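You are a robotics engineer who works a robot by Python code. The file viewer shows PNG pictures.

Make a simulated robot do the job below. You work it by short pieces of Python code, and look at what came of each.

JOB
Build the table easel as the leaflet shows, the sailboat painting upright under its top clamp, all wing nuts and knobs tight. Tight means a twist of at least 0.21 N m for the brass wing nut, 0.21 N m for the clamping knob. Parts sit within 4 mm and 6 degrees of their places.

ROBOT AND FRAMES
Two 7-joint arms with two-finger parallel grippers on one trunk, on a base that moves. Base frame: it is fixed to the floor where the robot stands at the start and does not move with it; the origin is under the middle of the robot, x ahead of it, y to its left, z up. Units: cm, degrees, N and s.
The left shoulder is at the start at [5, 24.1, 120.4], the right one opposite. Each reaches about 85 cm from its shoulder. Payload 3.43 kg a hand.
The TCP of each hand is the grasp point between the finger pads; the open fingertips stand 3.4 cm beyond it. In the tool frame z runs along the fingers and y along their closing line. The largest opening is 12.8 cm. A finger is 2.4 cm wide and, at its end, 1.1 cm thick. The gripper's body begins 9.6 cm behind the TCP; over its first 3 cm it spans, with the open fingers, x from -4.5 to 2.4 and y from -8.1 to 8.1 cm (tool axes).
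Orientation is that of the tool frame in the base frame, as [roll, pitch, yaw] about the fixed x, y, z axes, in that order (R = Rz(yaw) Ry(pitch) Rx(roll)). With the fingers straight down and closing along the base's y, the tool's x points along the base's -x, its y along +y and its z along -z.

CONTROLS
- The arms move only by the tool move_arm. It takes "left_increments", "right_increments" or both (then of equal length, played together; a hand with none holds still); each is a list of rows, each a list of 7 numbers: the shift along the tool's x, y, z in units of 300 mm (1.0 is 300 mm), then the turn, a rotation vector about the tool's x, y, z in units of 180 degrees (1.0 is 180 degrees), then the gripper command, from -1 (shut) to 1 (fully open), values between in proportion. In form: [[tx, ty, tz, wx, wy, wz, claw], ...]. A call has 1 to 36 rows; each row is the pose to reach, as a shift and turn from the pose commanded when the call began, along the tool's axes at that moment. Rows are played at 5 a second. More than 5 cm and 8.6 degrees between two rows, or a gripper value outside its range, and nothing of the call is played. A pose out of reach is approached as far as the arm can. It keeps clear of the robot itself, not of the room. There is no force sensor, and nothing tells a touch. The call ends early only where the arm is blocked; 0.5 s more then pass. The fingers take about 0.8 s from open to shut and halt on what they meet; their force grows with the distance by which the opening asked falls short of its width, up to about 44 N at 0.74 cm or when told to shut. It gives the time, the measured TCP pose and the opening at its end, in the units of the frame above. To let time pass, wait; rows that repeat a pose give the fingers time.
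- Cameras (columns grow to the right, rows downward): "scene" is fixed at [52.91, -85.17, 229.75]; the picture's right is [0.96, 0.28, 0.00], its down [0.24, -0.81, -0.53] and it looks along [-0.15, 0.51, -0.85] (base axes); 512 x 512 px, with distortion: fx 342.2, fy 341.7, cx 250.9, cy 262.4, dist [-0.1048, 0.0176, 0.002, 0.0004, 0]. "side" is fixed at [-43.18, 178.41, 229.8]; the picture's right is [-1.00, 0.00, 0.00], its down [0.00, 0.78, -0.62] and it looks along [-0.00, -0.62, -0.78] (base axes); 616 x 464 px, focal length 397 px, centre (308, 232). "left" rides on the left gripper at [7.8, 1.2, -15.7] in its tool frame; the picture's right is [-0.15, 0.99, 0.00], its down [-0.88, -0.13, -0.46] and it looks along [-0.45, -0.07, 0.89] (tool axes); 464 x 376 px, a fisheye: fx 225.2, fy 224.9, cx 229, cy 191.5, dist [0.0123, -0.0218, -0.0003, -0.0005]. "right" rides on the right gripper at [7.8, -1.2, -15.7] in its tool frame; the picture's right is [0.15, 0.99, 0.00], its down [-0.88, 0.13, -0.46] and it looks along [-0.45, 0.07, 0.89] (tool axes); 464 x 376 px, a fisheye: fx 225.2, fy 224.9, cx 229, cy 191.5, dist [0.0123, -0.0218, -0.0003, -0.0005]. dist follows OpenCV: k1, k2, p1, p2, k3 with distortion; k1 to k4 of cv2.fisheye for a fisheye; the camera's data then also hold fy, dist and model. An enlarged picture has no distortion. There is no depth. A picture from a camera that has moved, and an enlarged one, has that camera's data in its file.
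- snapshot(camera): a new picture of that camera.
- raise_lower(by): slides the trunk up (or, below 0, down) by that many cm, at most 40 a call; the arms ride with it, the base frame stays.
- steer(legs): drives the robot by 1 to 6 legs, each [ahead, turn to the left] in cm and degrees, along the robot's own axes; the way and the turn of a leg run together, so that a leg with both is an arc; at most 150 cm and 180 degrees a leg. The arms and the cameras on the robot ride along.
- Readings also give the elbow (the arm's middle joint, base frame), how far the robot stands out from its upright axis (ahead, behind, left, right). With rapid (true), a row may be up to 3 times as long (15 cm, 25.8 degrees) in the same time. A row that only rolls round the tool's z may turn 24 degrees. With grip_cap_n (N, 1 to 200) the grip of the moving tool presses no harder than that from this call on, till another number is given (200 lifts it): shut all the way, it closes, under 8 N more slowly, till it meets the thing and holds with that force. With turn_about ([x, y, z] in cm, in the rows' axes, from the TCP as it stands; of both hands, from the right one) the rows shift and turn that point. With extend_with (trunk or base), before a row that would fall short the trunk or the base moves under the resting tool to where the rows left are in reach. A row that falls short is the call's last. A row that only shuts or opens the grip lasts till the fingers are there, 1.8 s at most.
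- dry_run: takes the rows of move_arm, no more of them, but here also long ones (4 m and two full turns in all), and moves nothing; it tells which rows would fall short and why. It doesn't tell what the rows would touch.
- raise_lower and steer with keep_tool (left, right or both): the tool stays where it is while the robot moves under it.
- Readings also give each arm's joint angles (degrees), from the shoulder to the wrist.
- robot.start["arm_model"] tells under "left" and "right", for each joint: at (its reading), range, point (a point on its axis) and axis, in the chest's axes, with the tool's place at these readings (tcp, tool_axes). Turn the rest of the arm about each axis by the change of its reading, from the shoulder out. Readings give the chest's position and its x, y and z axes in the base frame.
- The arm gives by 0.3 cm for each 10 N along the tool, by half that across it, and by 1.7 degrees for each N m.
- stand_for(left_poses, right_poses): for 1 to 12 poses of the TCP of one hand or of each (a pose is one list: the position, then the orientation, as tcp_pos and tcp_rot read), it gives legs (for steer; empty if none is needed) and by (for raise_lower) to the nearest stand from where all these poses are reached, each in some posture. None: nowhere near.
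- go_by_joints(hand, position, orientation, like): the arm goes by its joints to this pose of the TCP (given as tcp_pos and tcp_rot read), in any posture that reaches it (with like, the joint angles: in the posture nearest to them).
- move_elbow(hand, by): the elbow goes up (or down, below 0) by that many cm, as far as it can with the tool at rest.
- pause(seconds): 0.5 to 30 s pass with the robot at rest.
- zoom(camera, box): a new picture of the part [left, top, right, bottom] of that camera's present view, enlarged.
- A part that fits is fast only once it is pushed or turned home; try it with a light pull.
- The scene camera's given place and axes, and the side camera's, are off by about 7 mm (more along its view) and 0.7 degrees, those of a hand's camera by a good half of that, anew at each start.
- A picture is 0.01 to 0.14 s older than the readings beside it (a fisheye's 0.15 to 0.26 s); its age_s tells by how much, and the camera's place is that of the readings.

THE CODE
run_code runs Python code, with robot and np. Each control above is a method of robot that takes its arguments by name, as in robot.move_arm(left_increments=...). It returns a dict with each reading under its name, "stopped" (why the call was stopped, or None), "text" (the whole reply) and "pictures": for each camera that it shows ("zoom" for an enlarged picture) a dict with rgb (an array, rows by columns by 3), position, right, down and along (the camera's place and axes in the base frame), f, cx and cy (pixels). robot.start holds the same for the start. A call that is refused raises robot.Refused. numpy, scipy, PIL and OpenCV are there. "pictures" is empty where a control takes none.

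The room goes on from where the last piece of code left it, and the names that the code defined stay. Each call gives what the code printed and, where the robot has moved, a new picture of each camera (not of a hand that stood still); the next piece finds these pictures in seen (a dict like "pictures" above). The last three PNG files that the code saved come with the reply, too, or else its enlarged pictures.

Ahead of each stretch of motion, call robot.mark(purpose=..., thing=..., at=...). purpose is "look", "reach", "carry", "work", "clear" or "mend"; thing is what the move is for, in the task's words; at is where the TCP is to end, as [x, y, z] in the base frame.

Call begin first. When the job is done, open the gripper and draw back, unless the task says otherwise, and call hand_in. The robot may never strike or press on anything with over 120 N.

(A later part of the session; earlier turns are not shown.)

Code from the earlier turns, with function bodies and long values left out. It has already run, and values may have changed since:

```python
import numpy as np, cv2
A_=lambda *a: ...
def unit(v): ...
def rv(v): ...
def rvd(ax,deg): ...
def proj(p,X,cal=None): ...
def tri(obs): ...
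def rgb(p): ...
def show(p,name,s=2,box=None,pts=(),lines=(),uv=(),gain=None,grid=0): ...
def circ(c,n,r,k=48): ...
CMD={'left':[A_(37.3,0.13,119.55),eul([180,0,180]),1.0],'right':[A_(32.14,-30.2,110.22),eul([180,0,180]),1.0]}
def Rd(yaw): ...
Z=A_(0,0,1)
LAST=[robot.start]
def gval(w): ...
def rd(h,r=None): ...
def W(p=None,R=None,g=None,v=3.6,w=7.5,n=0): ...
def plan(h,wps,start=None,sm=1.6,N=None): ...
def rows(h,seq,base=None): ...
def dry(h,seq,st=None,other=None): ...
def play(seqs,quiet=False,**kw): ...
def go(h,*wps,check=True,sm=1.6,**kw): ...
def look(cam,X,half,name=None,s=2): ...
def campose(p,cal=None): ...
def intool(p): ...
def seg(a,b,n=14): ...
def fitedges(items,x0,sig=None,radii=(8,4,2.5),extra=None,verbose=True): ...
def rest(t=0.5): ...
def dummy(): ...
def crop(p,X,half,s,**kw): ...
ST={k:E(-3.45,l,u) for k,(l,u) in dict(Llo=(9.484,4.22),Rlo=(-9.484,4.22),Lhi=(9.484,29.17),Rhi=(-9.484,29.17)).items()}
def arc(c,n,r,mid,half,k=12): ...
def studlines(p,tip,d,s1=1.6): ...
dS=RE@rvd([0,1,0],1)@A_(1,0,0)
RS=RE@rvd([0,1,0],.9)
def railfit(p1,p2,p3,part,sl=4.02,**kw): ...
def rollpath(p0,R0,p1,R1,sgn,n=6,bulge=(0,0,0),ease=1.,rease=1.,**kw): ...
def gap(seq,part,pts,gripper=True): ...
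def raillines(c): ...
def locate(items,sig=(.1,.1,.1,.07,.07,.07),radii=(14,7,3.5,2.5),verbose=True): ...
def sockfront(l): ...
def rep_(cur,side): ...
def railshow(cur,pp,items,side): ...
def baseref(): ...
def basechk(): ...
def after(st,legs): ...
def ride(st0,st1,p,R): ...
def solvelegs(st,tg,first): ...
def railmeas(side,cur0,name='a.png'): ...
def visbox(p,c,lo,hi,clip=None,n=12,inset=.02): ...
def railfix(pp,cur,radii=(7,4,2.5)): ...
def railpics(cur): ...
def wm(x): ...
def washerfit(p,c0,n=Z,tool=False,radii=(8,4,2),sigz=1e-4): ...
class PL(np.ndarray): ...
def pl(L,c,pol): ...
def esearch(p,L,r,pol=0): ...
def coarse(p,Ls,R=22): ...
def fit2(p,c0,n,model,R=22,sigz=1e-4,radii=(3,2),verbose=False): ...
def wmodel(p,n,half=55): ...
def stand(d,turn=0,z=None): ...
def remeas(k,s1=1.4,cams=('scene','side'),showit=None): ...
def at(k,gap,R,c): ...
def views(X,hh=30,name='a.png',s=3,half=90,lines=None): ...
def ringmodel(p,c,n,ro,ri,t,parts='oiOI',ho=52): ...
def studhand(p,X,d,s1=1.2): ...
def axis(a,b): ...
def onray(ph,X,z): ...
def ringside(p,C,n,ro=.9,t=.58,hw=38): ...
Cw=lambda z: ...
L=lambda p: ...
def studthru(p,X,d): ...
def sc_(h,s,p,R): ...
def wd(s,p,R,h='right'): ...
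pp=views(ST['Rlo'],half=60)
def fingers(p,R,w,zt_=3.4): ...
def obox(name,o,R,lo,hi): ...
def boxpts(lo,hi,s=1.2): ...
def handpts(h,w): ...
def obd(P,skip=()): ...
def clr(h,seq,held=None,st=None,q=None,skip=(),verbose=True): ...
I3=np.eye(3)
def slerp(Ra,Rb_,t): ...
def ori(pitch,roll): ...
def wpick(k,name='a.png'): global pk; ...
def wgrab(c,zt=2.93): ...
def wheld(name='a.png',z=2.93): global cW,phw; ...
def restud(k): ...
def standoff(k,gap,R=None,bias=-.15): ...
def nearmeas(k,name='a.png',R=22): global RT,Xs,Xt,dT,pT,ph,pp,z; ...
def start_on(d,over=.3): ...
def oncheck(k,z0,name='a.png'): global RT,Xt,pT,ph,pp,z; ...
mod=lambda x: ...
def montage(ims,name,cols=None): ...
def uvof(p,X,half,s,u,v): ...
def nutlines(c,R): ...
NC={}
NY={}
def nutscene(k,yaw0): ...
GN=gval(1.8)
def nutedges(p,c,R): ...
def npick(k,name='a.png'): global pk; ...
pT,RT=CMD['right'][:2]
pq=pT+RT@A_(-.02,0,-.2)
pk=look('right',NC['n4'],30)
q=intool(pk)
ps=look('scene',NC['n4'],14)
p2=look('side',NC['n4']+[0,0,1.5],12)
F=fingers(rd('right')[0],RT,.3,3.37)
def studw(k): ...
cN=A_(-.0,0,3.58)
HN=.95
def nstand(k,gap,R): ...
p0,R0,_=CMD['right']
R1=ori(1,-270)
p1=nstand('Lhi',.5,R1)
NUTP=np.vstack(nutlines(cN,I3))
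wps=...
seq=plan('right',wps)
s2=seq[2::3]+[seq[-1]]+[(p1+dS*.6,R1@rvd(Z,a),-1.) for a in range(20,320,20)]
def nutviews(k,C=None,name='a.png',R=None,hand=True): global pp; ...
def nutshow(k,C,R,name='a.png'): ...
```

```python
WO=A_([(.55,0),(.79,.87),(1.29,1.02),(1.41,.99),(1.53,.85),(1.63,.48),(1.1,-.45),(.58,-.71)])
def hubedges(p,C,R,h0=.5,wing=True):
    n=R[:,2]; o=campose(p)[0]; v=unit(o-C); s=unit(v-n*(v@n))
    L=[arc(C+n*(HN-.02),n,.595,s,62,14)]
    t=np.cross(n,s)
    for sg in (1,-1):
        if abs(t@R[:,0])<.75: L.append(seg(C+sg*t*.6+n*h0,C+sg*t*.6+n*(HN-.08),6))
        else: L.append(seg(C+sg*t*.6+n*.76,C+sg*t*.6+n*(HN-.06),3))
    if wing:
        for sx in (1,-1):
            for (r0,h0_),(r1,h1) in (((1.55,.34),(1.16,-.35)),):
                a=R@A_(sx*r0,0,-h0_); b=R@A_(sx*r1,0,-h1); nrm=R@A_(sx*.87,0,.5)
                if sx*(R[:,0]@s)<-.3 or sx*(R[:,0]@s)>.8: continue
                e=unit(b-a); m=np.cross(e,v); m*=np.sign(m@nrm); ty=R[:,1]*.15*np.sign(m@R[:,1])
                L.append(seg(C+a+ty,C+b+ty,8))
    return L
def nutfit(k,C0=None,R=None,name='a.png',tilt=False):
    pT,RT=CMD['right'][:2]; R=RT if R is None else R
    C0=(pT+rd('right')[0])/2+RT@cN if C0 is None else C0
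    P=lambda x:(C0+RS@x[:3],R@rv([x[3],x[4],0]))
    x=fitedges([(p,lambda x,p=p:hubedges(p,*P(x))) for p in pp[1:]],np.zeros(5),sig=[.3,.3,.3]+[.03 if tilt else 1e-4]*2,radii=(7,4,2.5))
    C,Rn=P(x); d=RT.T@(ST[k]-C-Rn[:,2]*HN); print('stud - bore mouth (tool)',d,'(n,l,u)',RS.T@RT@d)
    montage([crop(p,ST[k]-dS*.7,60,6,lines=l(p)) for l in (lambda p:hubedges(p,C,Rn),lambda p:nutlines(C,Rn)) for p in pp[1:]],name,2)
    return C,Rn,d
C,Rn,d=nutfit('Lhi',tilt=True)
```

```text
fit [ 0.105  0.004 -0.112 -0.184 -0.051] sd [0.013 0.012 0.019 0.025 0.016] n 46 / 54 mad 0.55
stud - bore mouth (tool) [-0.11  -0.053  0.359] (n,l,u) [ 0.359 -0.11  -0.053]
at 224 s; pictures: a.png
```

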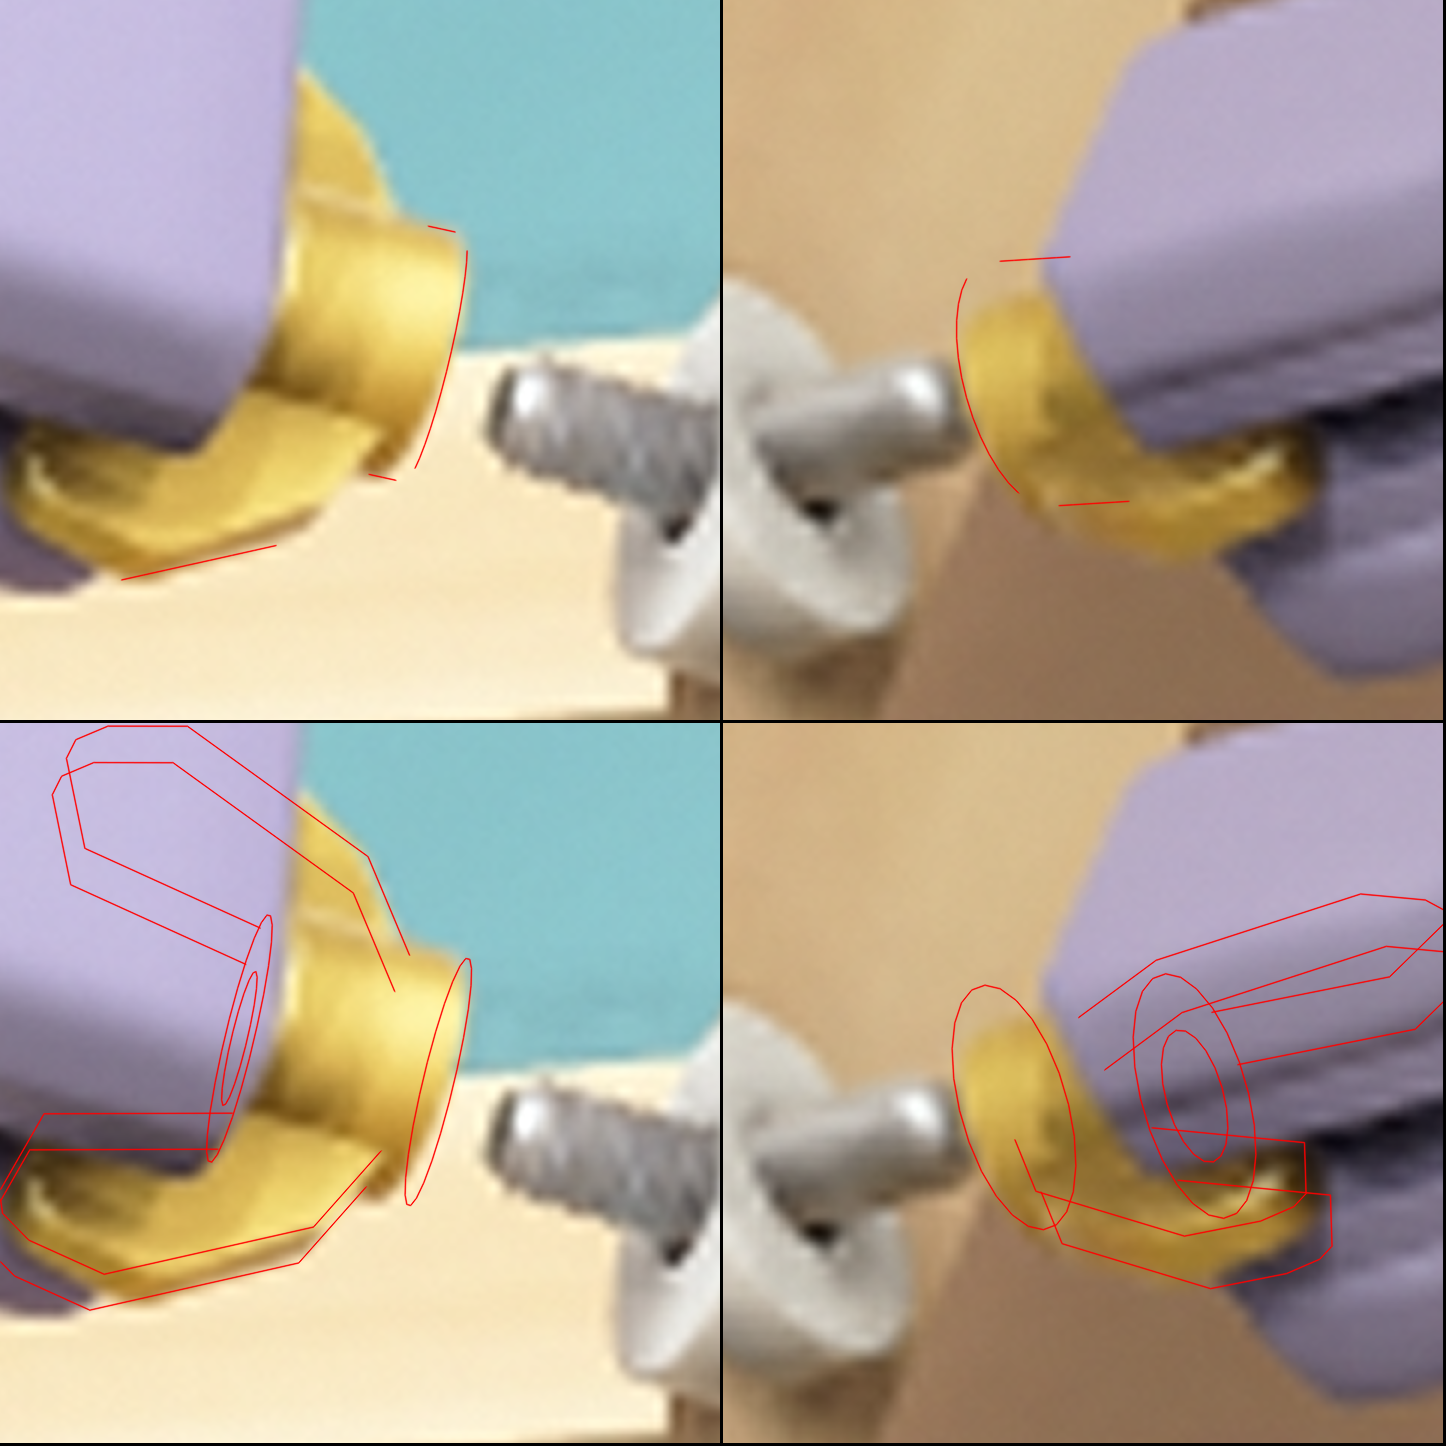

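```python
open('sf.py','w').write('''
WO=A_([(.55,0),(.79,.87),(1.29,1.02),(1.41,.99),(1.53,.85),(1.63,.5),(1.62,.33),(1.1,-.45),(.58,-.71)])*[1.01,1.01]
NUTCV=[np.vstack([circ([0,0,0],Z,.6,24),circ([0,0,HN],Z,.6,24)])]+[np.vstack([np.c_[s*WO[:,0],np.full(len(WO),t),-WO[:,1]] for t in(.15,-.15)]) for s in (1,-1)]
def render(p,cvs,box,ss=3,sig=1.6):
    w,h=box[2]-box[0],box[3]-box[1]; m=np.zeros((h*ss,w*ss),np.uint8)
    for P in cvs:
        uv=(proj(p,P)-box[:2])*ss-.5; hull=cv2.convexHull(np.round(uv*16).astype(np.int32))
        cv2.fillConvexPoly(m,hull,255,cv2.LINE_AA,4)
    m=cv2.resize(m,(w,h),interpolation=cv2.INTER_AREA).astype(np.float32)/255
    return cv2.GaussianBlur(m,(0,0),sig)
def brass(a):
    r,g,b=[a[...,i] for i in range(3)]; f=(g-b)/(r+20)
    m=np.clip((f-.24)/.13,0,1)*(r>g); purple=(b>g+2)&(b>r-8); return m,purple
def silfit(pics,cvs,C0,R0,cls,tilt=1e-4,half=62,roll=1e-4,sig=.4,occ=None):
    D=[]
    for p in pics:
        c=proj(p,C0+R0[:,2]*.3); H,Wd=p['rgb'].shape[:2]; box=np.array([max(c[0]-half,0),max(c[1]-half,0),min(c[0]+half,Wd),min(c[1]+half,H)]).astype(int)
        a=cv2.GaussianBlur(rgb(p).astype(np.float32),(0,0),.8)[box[1]:box[3],box[0]:box[2]]; m,bad=cls(a)
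        ok=cv2.dilate(bad.astype(np.uint8),np.ones((7,7),np.uint8))==0
        if occ is not None: ok&=render(p,occ,box)<.05
        D.append((p,box,m,ok))
    P=lambda x:(C0+R0@x[:3],R0@rv(x[3:6])); sg=A_(sig,sig,sig,tilt,tilt,roll); x=np.zeros(6)
    for blur in (4,2,1.2):
        def f(x):
            C,R=P(x); cv=[C+v@R.T for v in cvs]
            return np.concatenate([x/sg*.5]+[(cv2.GaussianBlur((render(p,cv,box,sig=1.2)-m)*ok,(0,0),blur))[ok] for p,box,m,ok in D])
        for it in range(6):
            r=f(x); J=np.stack([(f(x+e)-f(x-e))/(2*np.abs(e).sum()) for e in np.diag([.02]*3+[.02]*3)],1)
            w=1/np.sqrt(1+(r/.35)**2); w[:6]=1; dx=-np.linalg.lstsq(J*w[:,None],r*w,rcond=None)[0]; x=x+dx
            if np.abs(dx).max()<.002: break
    C,R=P(x); return C,R,x,D
def hulllines(p,cvs,C,R):
    L=[]
    for v in cvs:
        Pw=C+v@R.T; i=cv2.convexHull(proj(p,Pw).astype(np.float32),returnPoints=False)[:,0]; L.append(Pw[np.r_[i,i[0]]])
    return L
def nutfit(k,C0=None,R0=None,name='a.png',tilt=1e-4,roll=1e-4,new=True):
    global pp
    pT,RT=CMD['right'][:2]; R0=RT if R0 is None else R0
    C0=(pT+rd('right')[0])/2+RT@cN if C0 is None else C0
    if new: pp=[look('right',ST[k],30),look('scene',ST[k],14),look('side',ST[k],12)]
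    C,Rn,x,D=silfit(pp[1:],NUTCV,C0,R0,brass,tilt=tilt,roll=roll)
    d=ST[k]-C-Rn[:,2]*HN; print('x',x[:3],np.degrees(x[3:]),'stud - bore mouth: tool',RT.T@d,'(n,l,u)',RS.T@d)
    ph=intool(pp[0]); X=cN+RT.T@(ST[k]-C)
    ims=[crop(p,ST[k]-dS*.5,60,5,lines=hulllines(p,NUTCV,C,Rn)+studlines(p,ST[k],dS,.8)) for p in pp[1:]]
    ims.append(crop(ph,X,150,2,lines=[circ(X,RT.T@dS,.2),circ(X+RT.T@dS*.97,RT.T@dS,.9)]))
    if name: montage(ims,name)
    return C,Rn,RT.T@d,D
''')
exec(open('sf.py').read())
C,Rn,d,D=nutfit('Lhi',tilt=.05,new=False,name='b.png')
C,Rn,d,D=nutfit('Lhi',new=False)
montage([cv2.resize((np.dstack([m,m,m*ok+.4*~ok]).clip(0,1)*255).astype(np.uint8),None,fx=4,fy=4) for p,b,m,ok in D],'c.png')
```

```text
x [ 0.096 -0.11   0.009] [-0.205  0.65   0.   ] stud - bore mouth: tool [-0.261  0.115  0.438] (n,l,u) [ 0.438 -0.261  0.114]
x [ 0.09 -0.11  0.01] [-0.  0.  0.] stud - bore mouth: tool [-0.244  0.119  0.437] (n,l,u) [ 0.438 -0.244  0.118]
at 224 s; pictures: b.png, a.png, c.png
```

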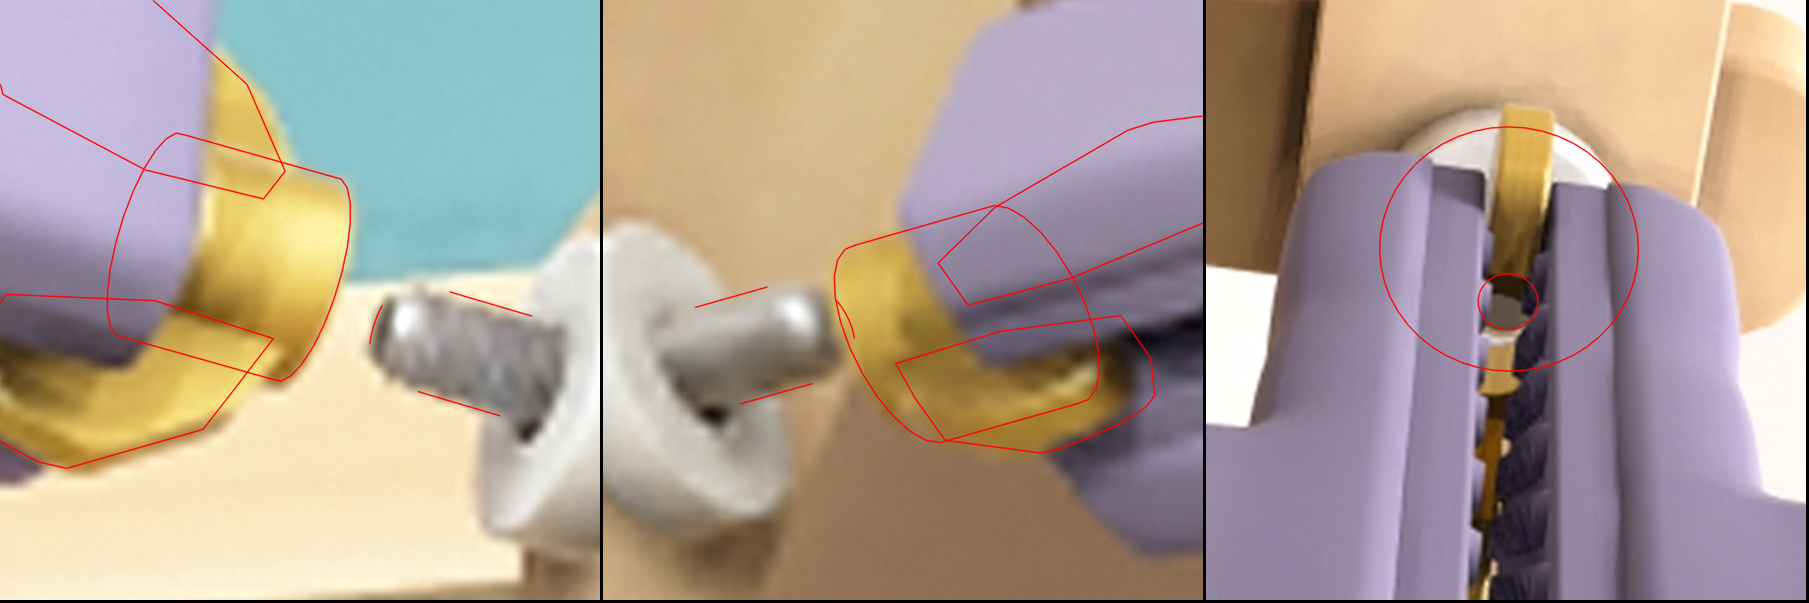

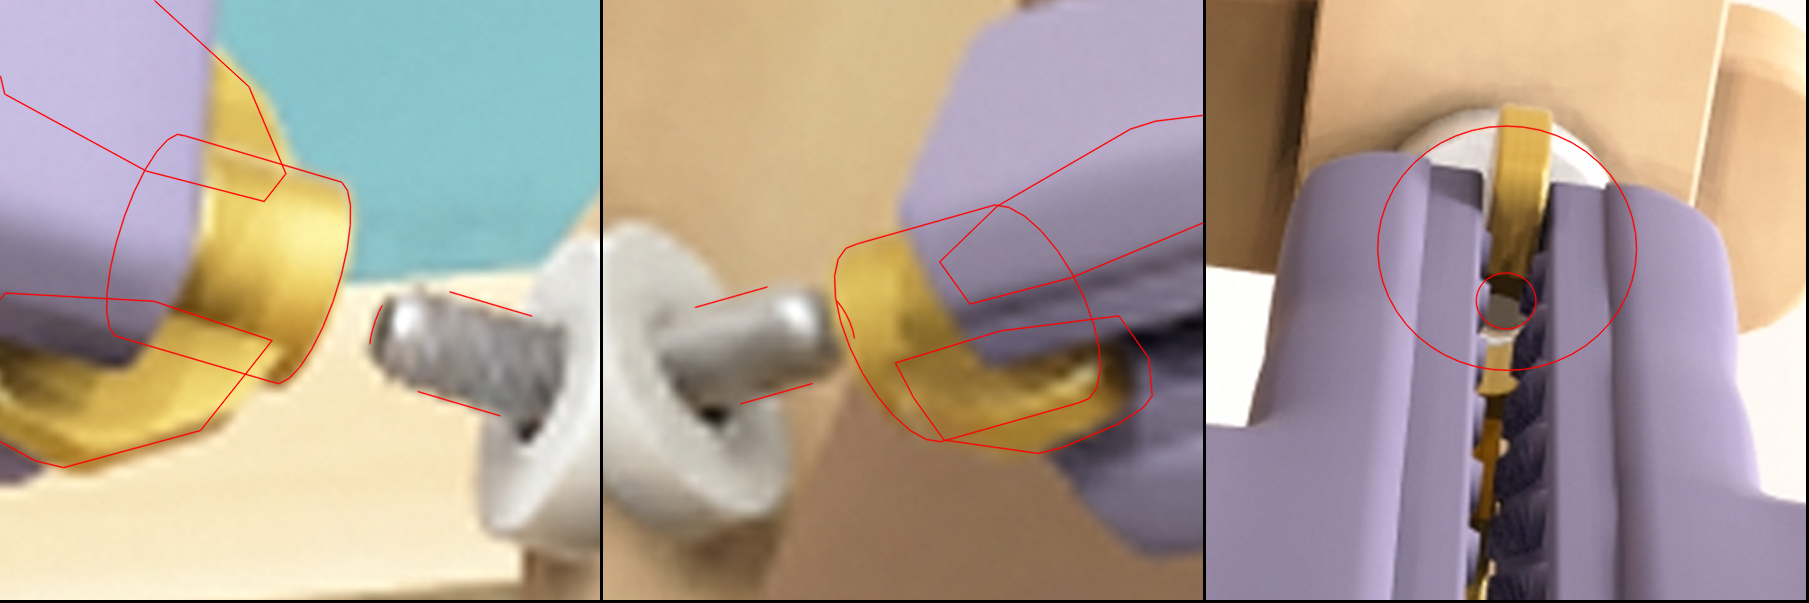

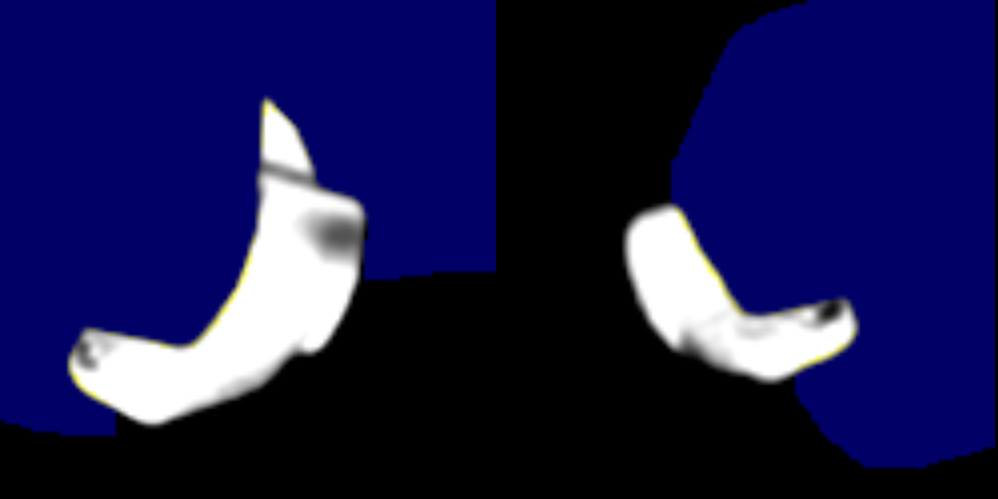

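```python
def brass(a):
    r,g,b=[a[...,i] for i in range(3)]; f=(g-b)/(r+20)
    m=np.clip((f-.24)/.13,0,1)*(r>g); purple=(b>g+2)&(b>r-8)&(r>g-8); return m,purple
C,Rn,d,D=nutfit('Lhi',new=False,name=None)
pT,RT=CMD['right'][:2]
robot.mark(purpose='work',thing='brass wing nut',at=[float(v) for v in pT+RT@A_(d[0],d[1],d[2]+.97)])
go('right',W(pT+RT@A_(d[0],d[1],.15),n=1.5),W(pT+RT@A_(d[0],d[1],d[2]+.2),v=.2),sm=1); rest()
C,Rn,d,D=nutfit('Lhi')
def framechk(ks=('Rhi',)):
    for k in ks: print(k,'shift (n,l,u)',RS.T@(remeas(k,s1=.75)[0]-ST[k]))
framechk()
```

```text
x [ 0.081 -0.119  0.003] [ 0. -0.  0.] stud - bore mouth: tool [-0.235  0.128  0.444] (n,l,u) [ 0.445 -0.235  0.127]
right t 225.4 pos [ 57.4   -5.75 122.48] err(tool) [ 0.286 -0.048  0.199] [ 0.  0. -0.] w 0.25 q [ 138    3 -126  105   64  -91 -146] chest z 120.39
x [ 0.017 -0.065  0.033] [ 0. -0.  0.] stud - bore mouth: tool [ 0.074 -0.036 -0.263] (n,l,u) [-0.263  0.074 -0.036]
Rhi shift (n,l,u) [-0.031 -0.    -0.003]
at 226 s; pictures: scene, right, side, a.png
```

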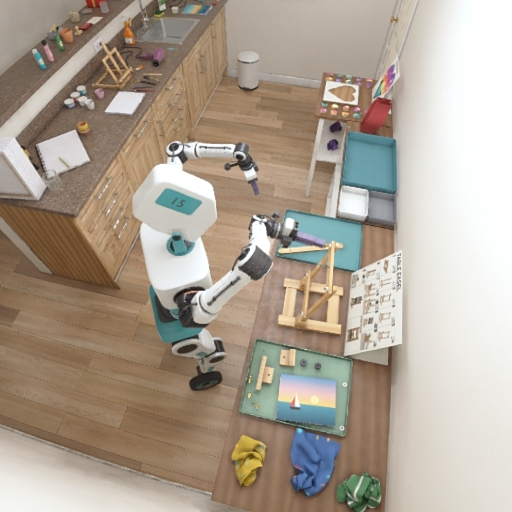

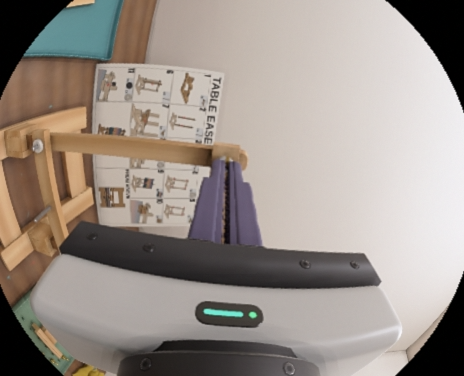

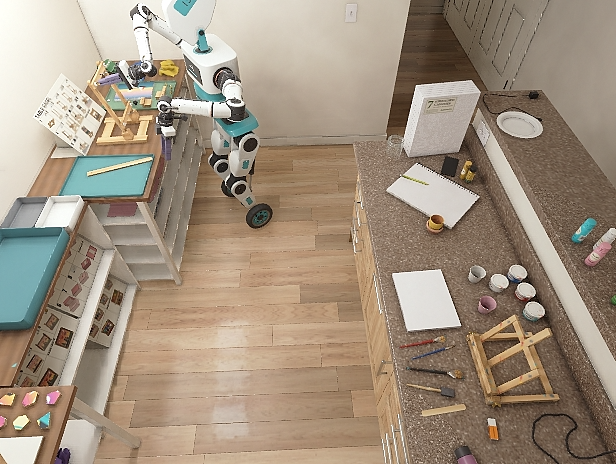

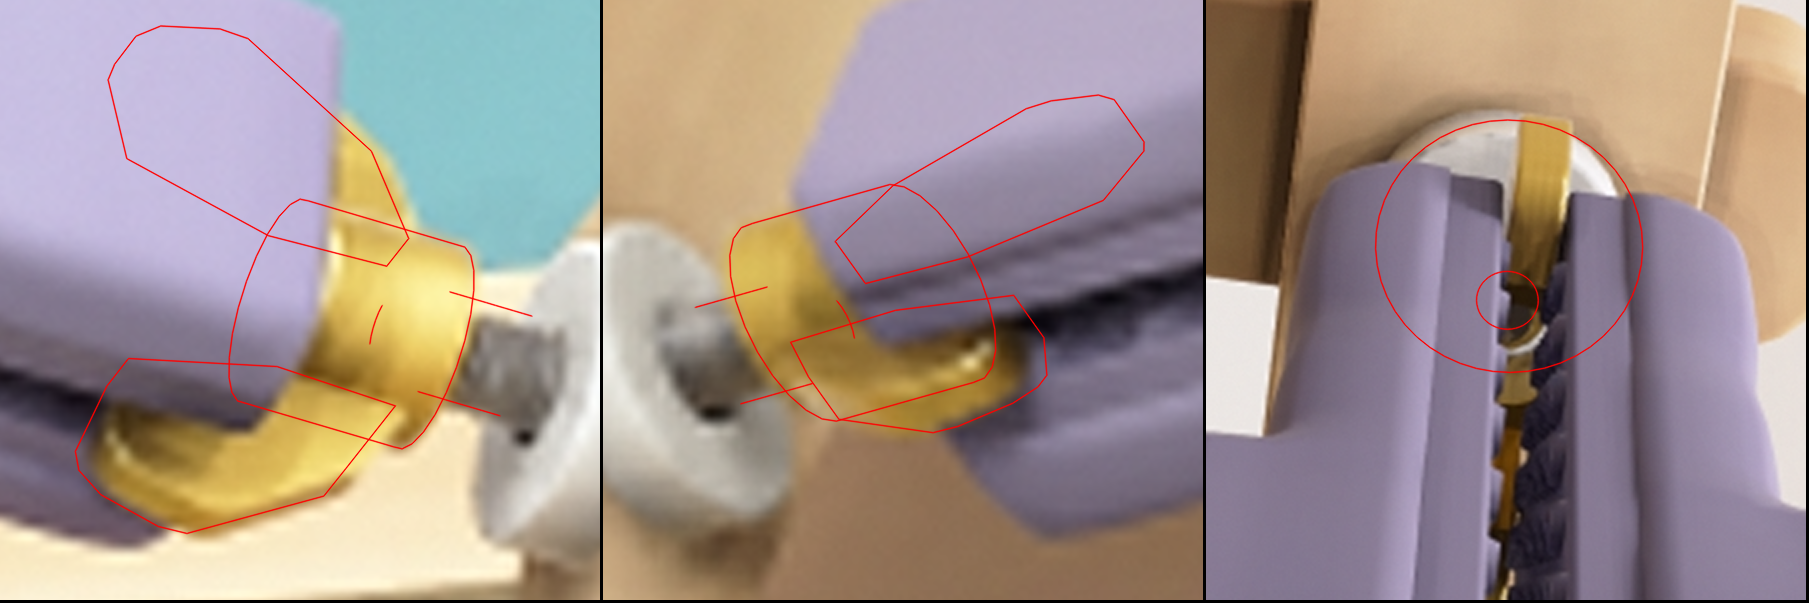

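```python
def regshift(p,q,X,half=30):
    c=proj(p,X); a=rgb(p).astype(np.float32); b=rgb(q).astype(np.float32)
    f=lambda im:cv2.GaussianBlur(im,(0,0),1.)-cv2.GaussianBlur(im,(0,0),6)
    a=f(a);b=f(b); x0,y0=int(c[0]-half),int(c[1]-half); T=a[max(y0,0):y0+2*half,max(x0,0):x0+2*half]
    S=cv2.matchTemplate(b,T,cv2.TM_CCOEFF_NORMED); r=25; x0=max(x0,0);y0=max(y0,0)
    M=np.full_like(S,-1); M[max(y0-r,0):y0+r,max(x0-r,0):x0+r]=S[max(y0-r,0):y0+r,max(x0-r,0):x0+r]
    i,j=np.unravel_index(M.argmax(),M.shape); par=lambda l,c,r:.5*(l-r)/(l-2*c+r)
    return A_(j+par(*S[i,j-1:j+2])-x0,i+par(*S[i-1:i+2,j])-y0),S[i,j]
REF={}
def mkref(k,X): REF[k]=(X,[look('scene',X,14),look('side',X,12)])
def refshift(k,half=28,verbose=True):
    X,P=REF[k]; O=[]; sc=[]
    for p in P:
        q=look(p['cam'],X,14 if p['cam']=='scene' else 12); s,c=regshift(p,q,X,half); O.append((p,*(proj(p,X)+s))); sc.append(round(float(c),2))
    Y,r=tri(O); d=RS.T@(Y-X)
    if verbose: print(k,'shift (n,l,u)',d,sc,np.abs(r).max())
    return d
mkref('Ltop',ST['Lhi']+RS@A_(3.2,0,2.6)); mkref('Rtop',ST['Rhi']+RS@A_(3.2,0,2.6))
def rollrows(deg,shift=(0,0,0),g=None,step=22.,start=None):
    p,R,g0=start or CMD['right']; g=g0 if g is None else g; n=int(np.ceil(abs(deg)/step)); s=A_(shift)
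    return [(p+s*(i+1)/n,R@rvd(Z,deg*(i+1)/n),g) for i in range(n)]
pT,RT=CMD['right'][:2]
seq=rollrows(180,RS@A_(.2,.04,-.02),step=20)
try: play({'right':seq})
except robot.Refused as e: print('refused',e)
rest(); C,Rn,d,D=nutfit('Lhi'); refshift('Ltop'); refshift('Rtop')
```

```text
right t 228.8 pos [ 57.49  -5.91 122.38] err(tool) [-0.079  0.108  0.094] [-0.1   0.04 -0.2 ] w 0.25 q [ 126   10 -114  105   53 -103   27] chest z 120.58
x [-0.09   0.119  0.028] [-0.  0.  0.] stud - bore mouth: tool [-0.055 -0.072 -0.412] (n,l,u) [-0.411  0.055  0.072]
Ltop shift (n,l,u) [-0.006  0.016 -0.   ] [0.98, 0.99] 0.0
Rtop shift (n,l,u) [-0.006 -0.035  0.001] [0.96, 0.98] 0.0
at 229 s; pictures: scene, right, side, a.png
```

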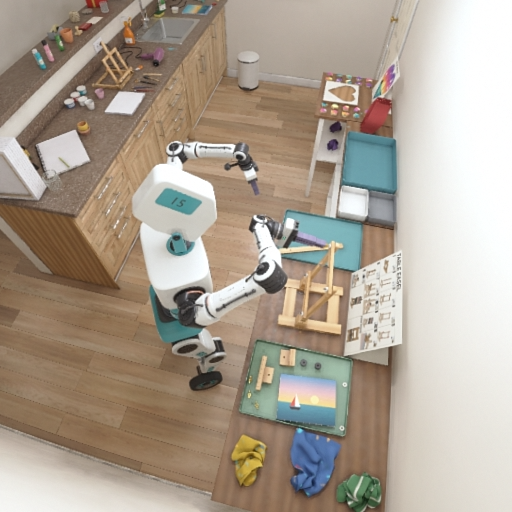

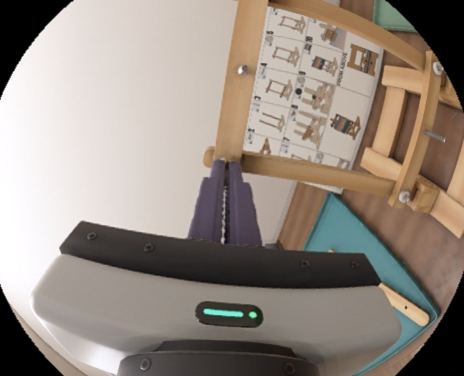

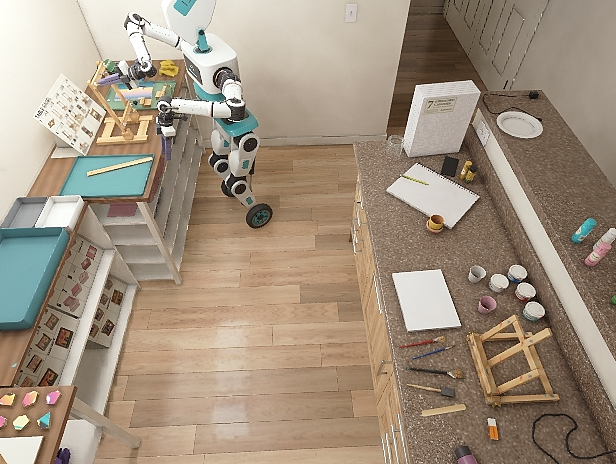

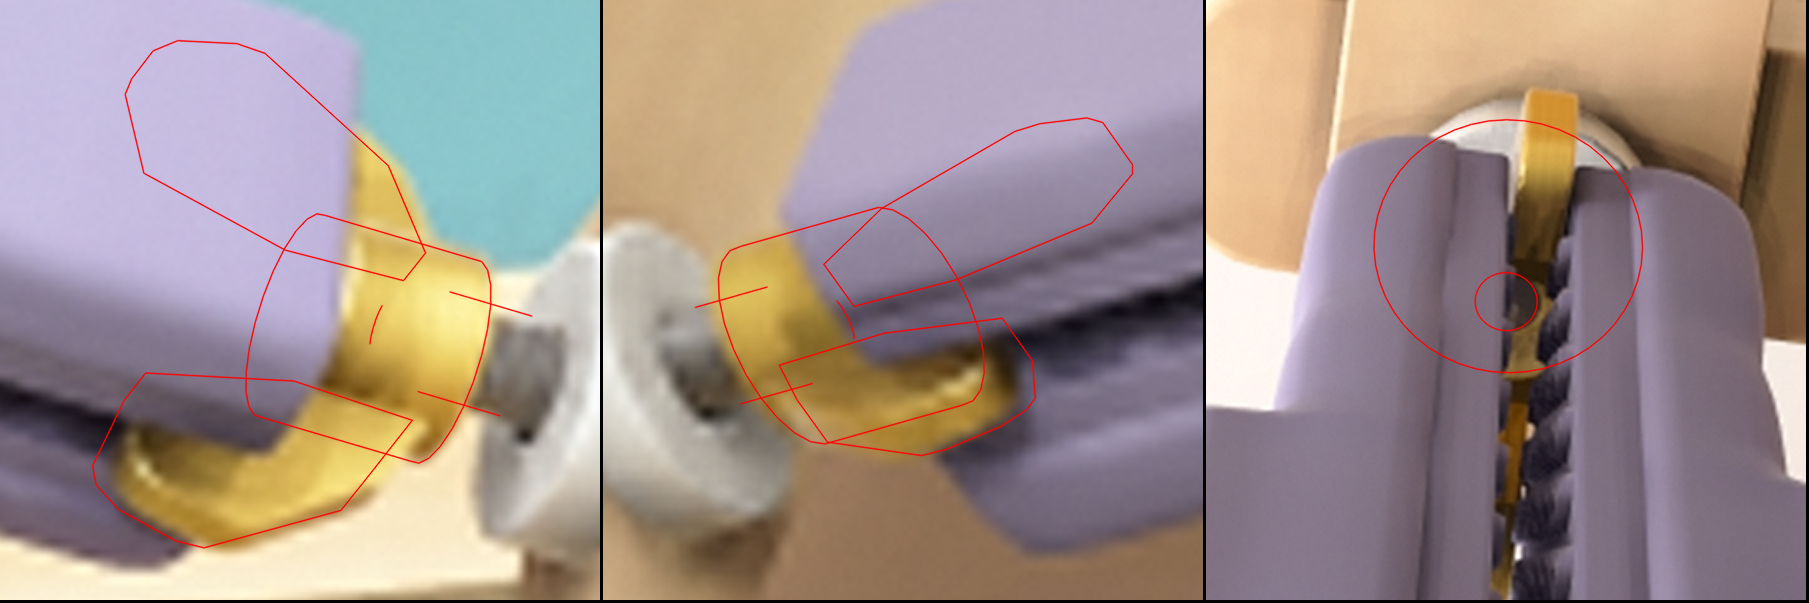

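```python
seq=rollrows(130,RS@A_(.3,.02,.03),step=19)
play({'right':seq}); rest(); C,Rn,d,D=nutfit('Lhi',tilt=.05,roll=.05); refshift('Ltop'); refshift('Rtop')
```

```text
right t 231.1 pos [ 57.79  -5.7  122.41] err(tool) [0.184 0.16  0.097] [ 0.27  0.27 -0.23] w 0.25 q [ 122   12 -110  104   49 -106  153] chest z 120.39
x [ 0.109 -0.055  0.044] [ 2.795 -2.144  5.213] stud - bore mouth: tool [ 0.046  0.064 -0.726] (n,l,u) [-0.726  0.079  0.008]
Ltop shift (n,l,u) [0.09  0.011 0.016] [0.99, 0.97] 0.2
Rtop shift (n,l,u) [-0.003 -0.032  0.   ] [0.97, 0.98] 0.0
at 232 s; pictures: scene, right, side, a.png
```

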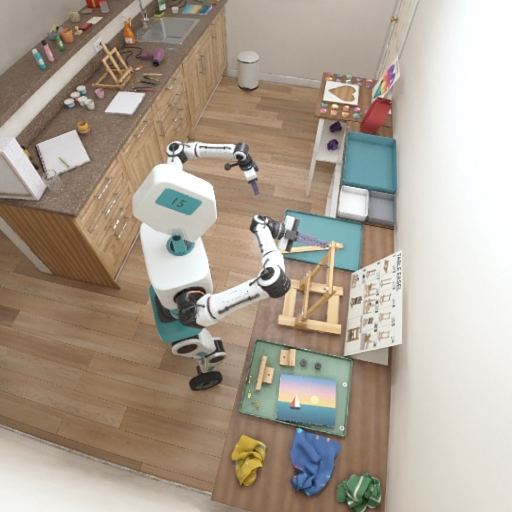

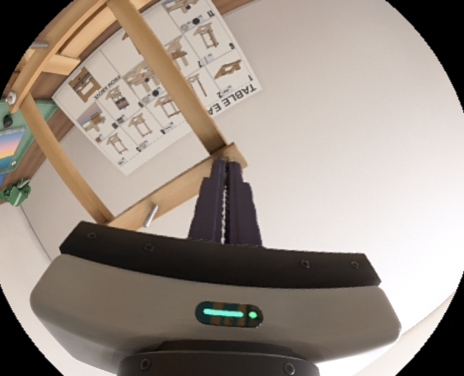

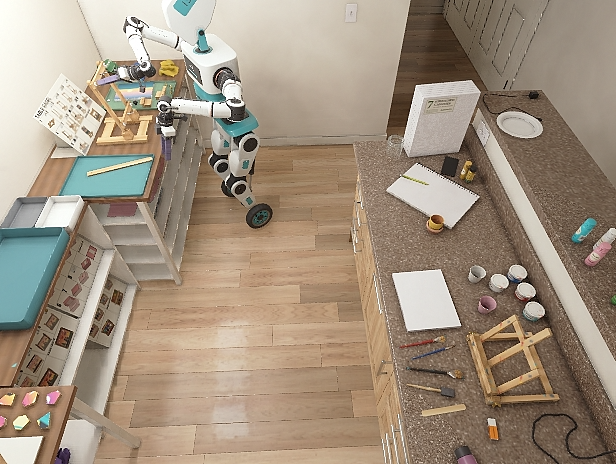

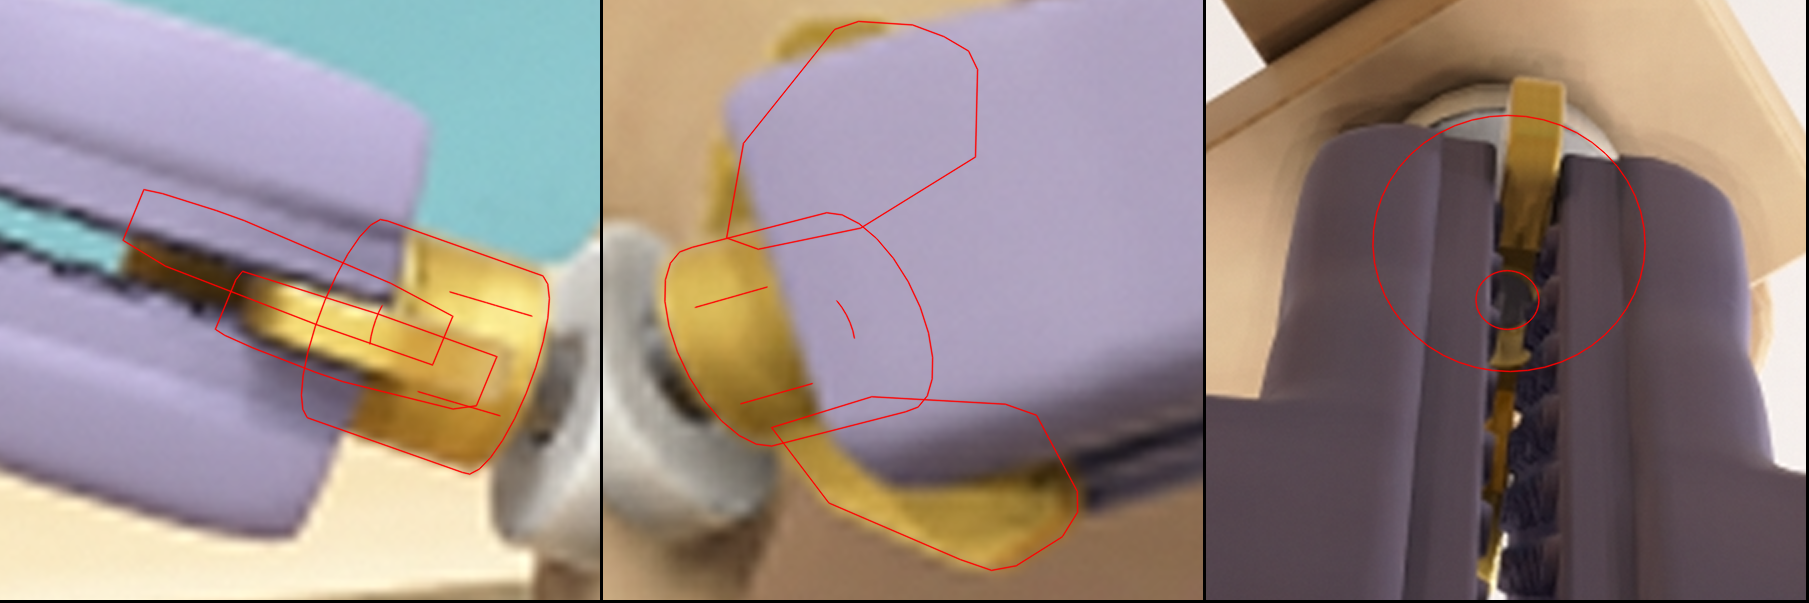

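```python
GO=gval(4.3)
a=rollrows(11); p,R,_=a[-1]
b=rollrows(-344,start=(p,R,GO),step=23)
seq=a+[(p,R,GO)]+b
print(robot.dry_run(right_increments=rows('right',seq))['text'])
play({'right':seq}); rest()
Rnut=R.copy()
C,Rn,d,D=nutfit('Lhi',C0=C,R0=Rnut,tilt=.05,roll=.1); refshift('Ltop'); refshift('Rtop')
ph=intool(pp[0]); pT,RT=CMD['right'][:2]; c0=RT.T@(C-(pT+rd('right')[0])/2)
show(ph,'b.png',2,lines=nutlines(c0,RT.T@Rn)); print(c0)
```

```text
right hand would fall short: row 11, 12, 13, 14, 15, 16, 17 (row 11: joint 6, 7 at its end (1 is at the shoulder); short by 0.1 cm and 134.0 degrees; another posture of the arm reaches the last pose; with extend_with the robot looks for a place from which the rows are in reach)
right t 235.9 pos [ 57.86  -5.7  122.3 ] err(tool) [ 0.267 -0.028  0.19 ] [ 0.14 -0.1  -0.2 ] w 4.27 q [ 144   -2 -132  104   70  -84 -166] chest z 120.4
x [-0.129 -0.064 -0.005] [-1.626 -4.622 -3.336] stud - bore mouth: tool [ 0.224 -0.014 -0.72 ] (n,l,u) [-0.72   0.201 -0.099]
Ltop shift (n,l,u) [ 0.011 -0.048  0.005] [0.97, 0.98] 0.1
Rtop shift (n,l,u) [-0.007 -0.045  0.002] [0.93, 0.98] 0.0
[-0.073 -0.093  3.572]
at 236 s; pictures: scene, right, side, a.png, b.png
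```

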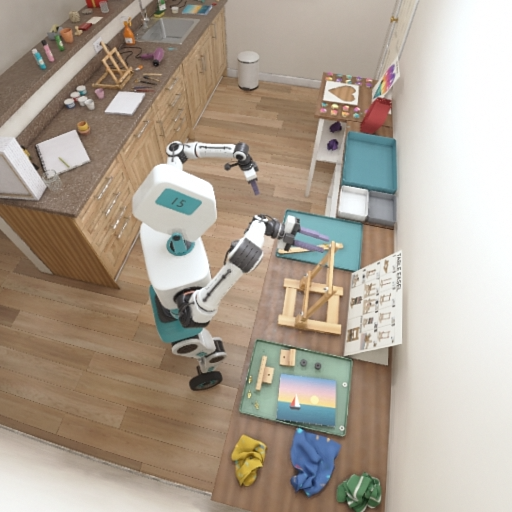

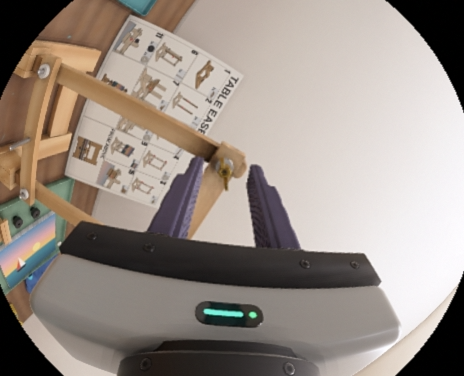

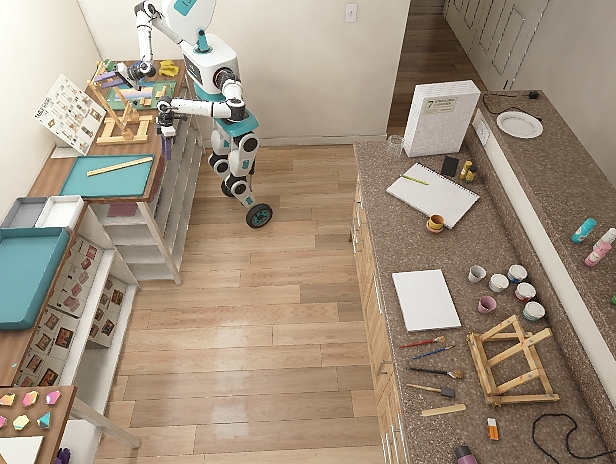

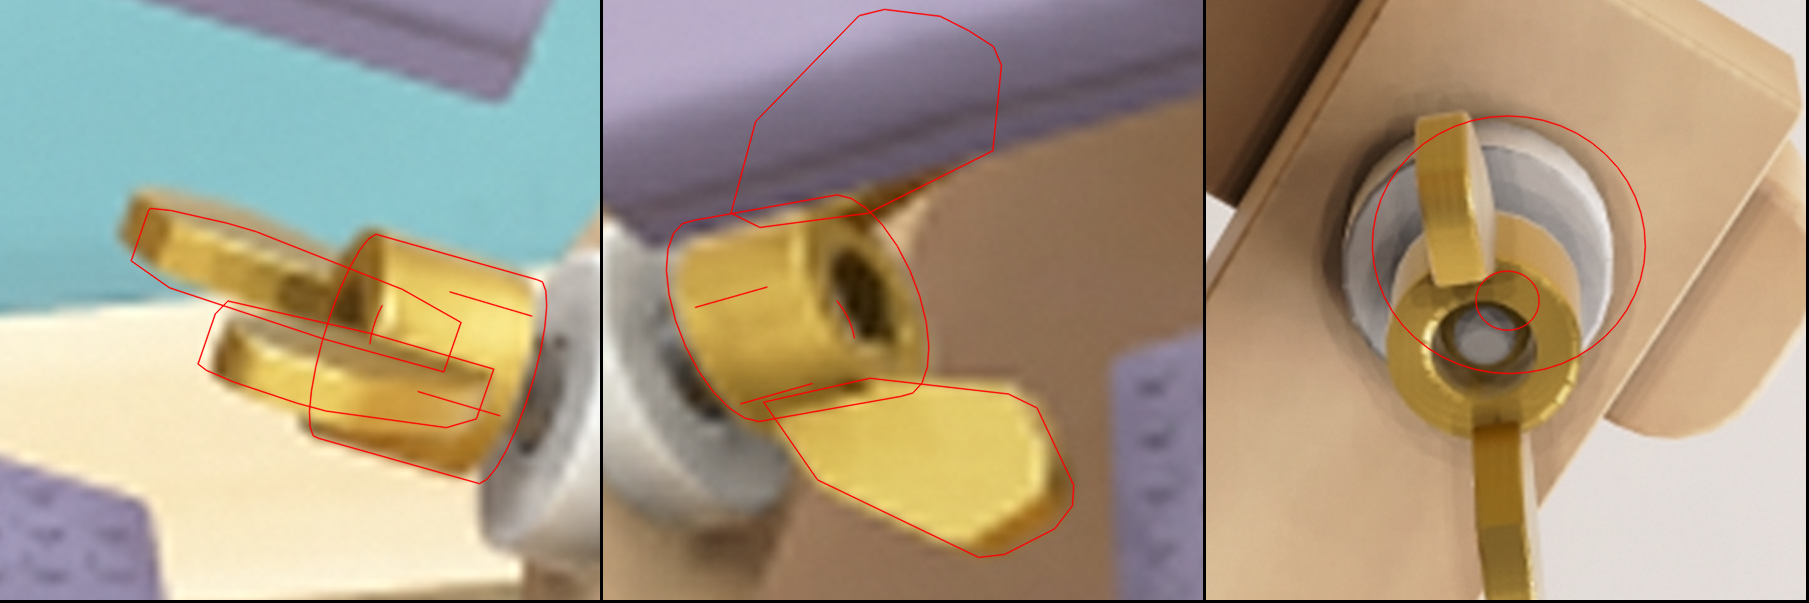

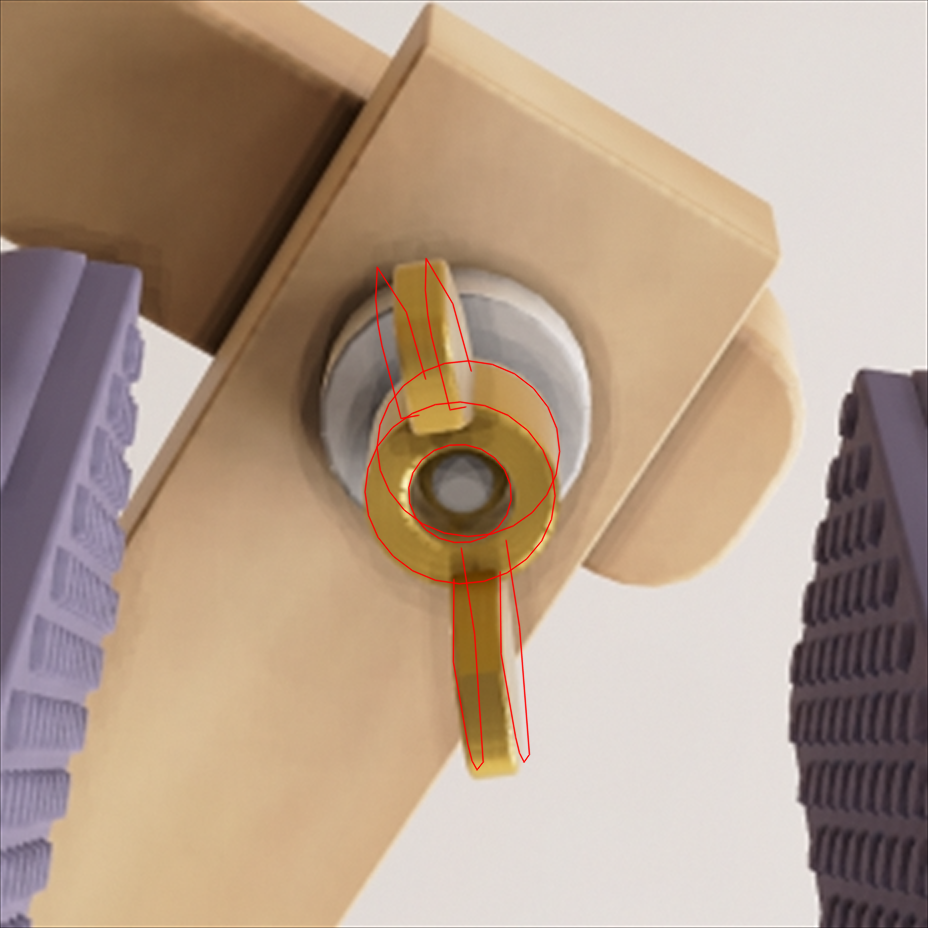

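```python
def nutdepth(k,ref,R0=None,C0=None,name='a.png'):
    global C,Rn
    C,Rn,d,D=nutfit(k,C0=C0,R0=R0,name=name); s=refshift(ref,verbose=False)
    ov=(RS.T@(C-ST[k]))[0]+HN-s[0]; print('frame',s,'overlap %.3f'%ov,'w',LAST[0]['right_gripper_width']); return ov
nutdepth('Lhi','Ltop',Rnut,C,None)
pT,RT=CMD['right'][:2]; p=pT+RT@A_(-.07,-.08,0)
seq=[(p,RT,GO),(p,RT,-1.)]+rollrows(172,dS*.04,start=(p,RT,-1.),step=22)
play({'right':seq},grip_cap_n=14); rest()
nutdepth('Lhi','Ltop')
```

```text
x [0.05  0.002 0.028] [ 0.    -0.001 -0.001] stud - bore mouth: tool [ 0.111  0.047 -0.751] (n,l,u) [-0.751  0.12   0.001]
frame [ 0.011 -0.048  0.005] overlap 0.739 w 4.27
right t 241.4 pos [ 57.86  -5.93 122.27] err(tool) [-0.147  0.048  0.137] [-0.02 -0.15 -0.12] w 0.26 q [ 126   10 -114  105   52 -103   -5] chest z 120.43
x [-0.168 -0.011 -0.103] [-0.  0.  0.] stud - bore mouth: tool [-0.029 -0.069 -0.646] (n,l,u) [-0.646  0.06   0.045]
frame [-0.033 -0.007  0.002] overlap 0.679 w 0.26
at 242 s; pictures: scene, right, side, a.png
```

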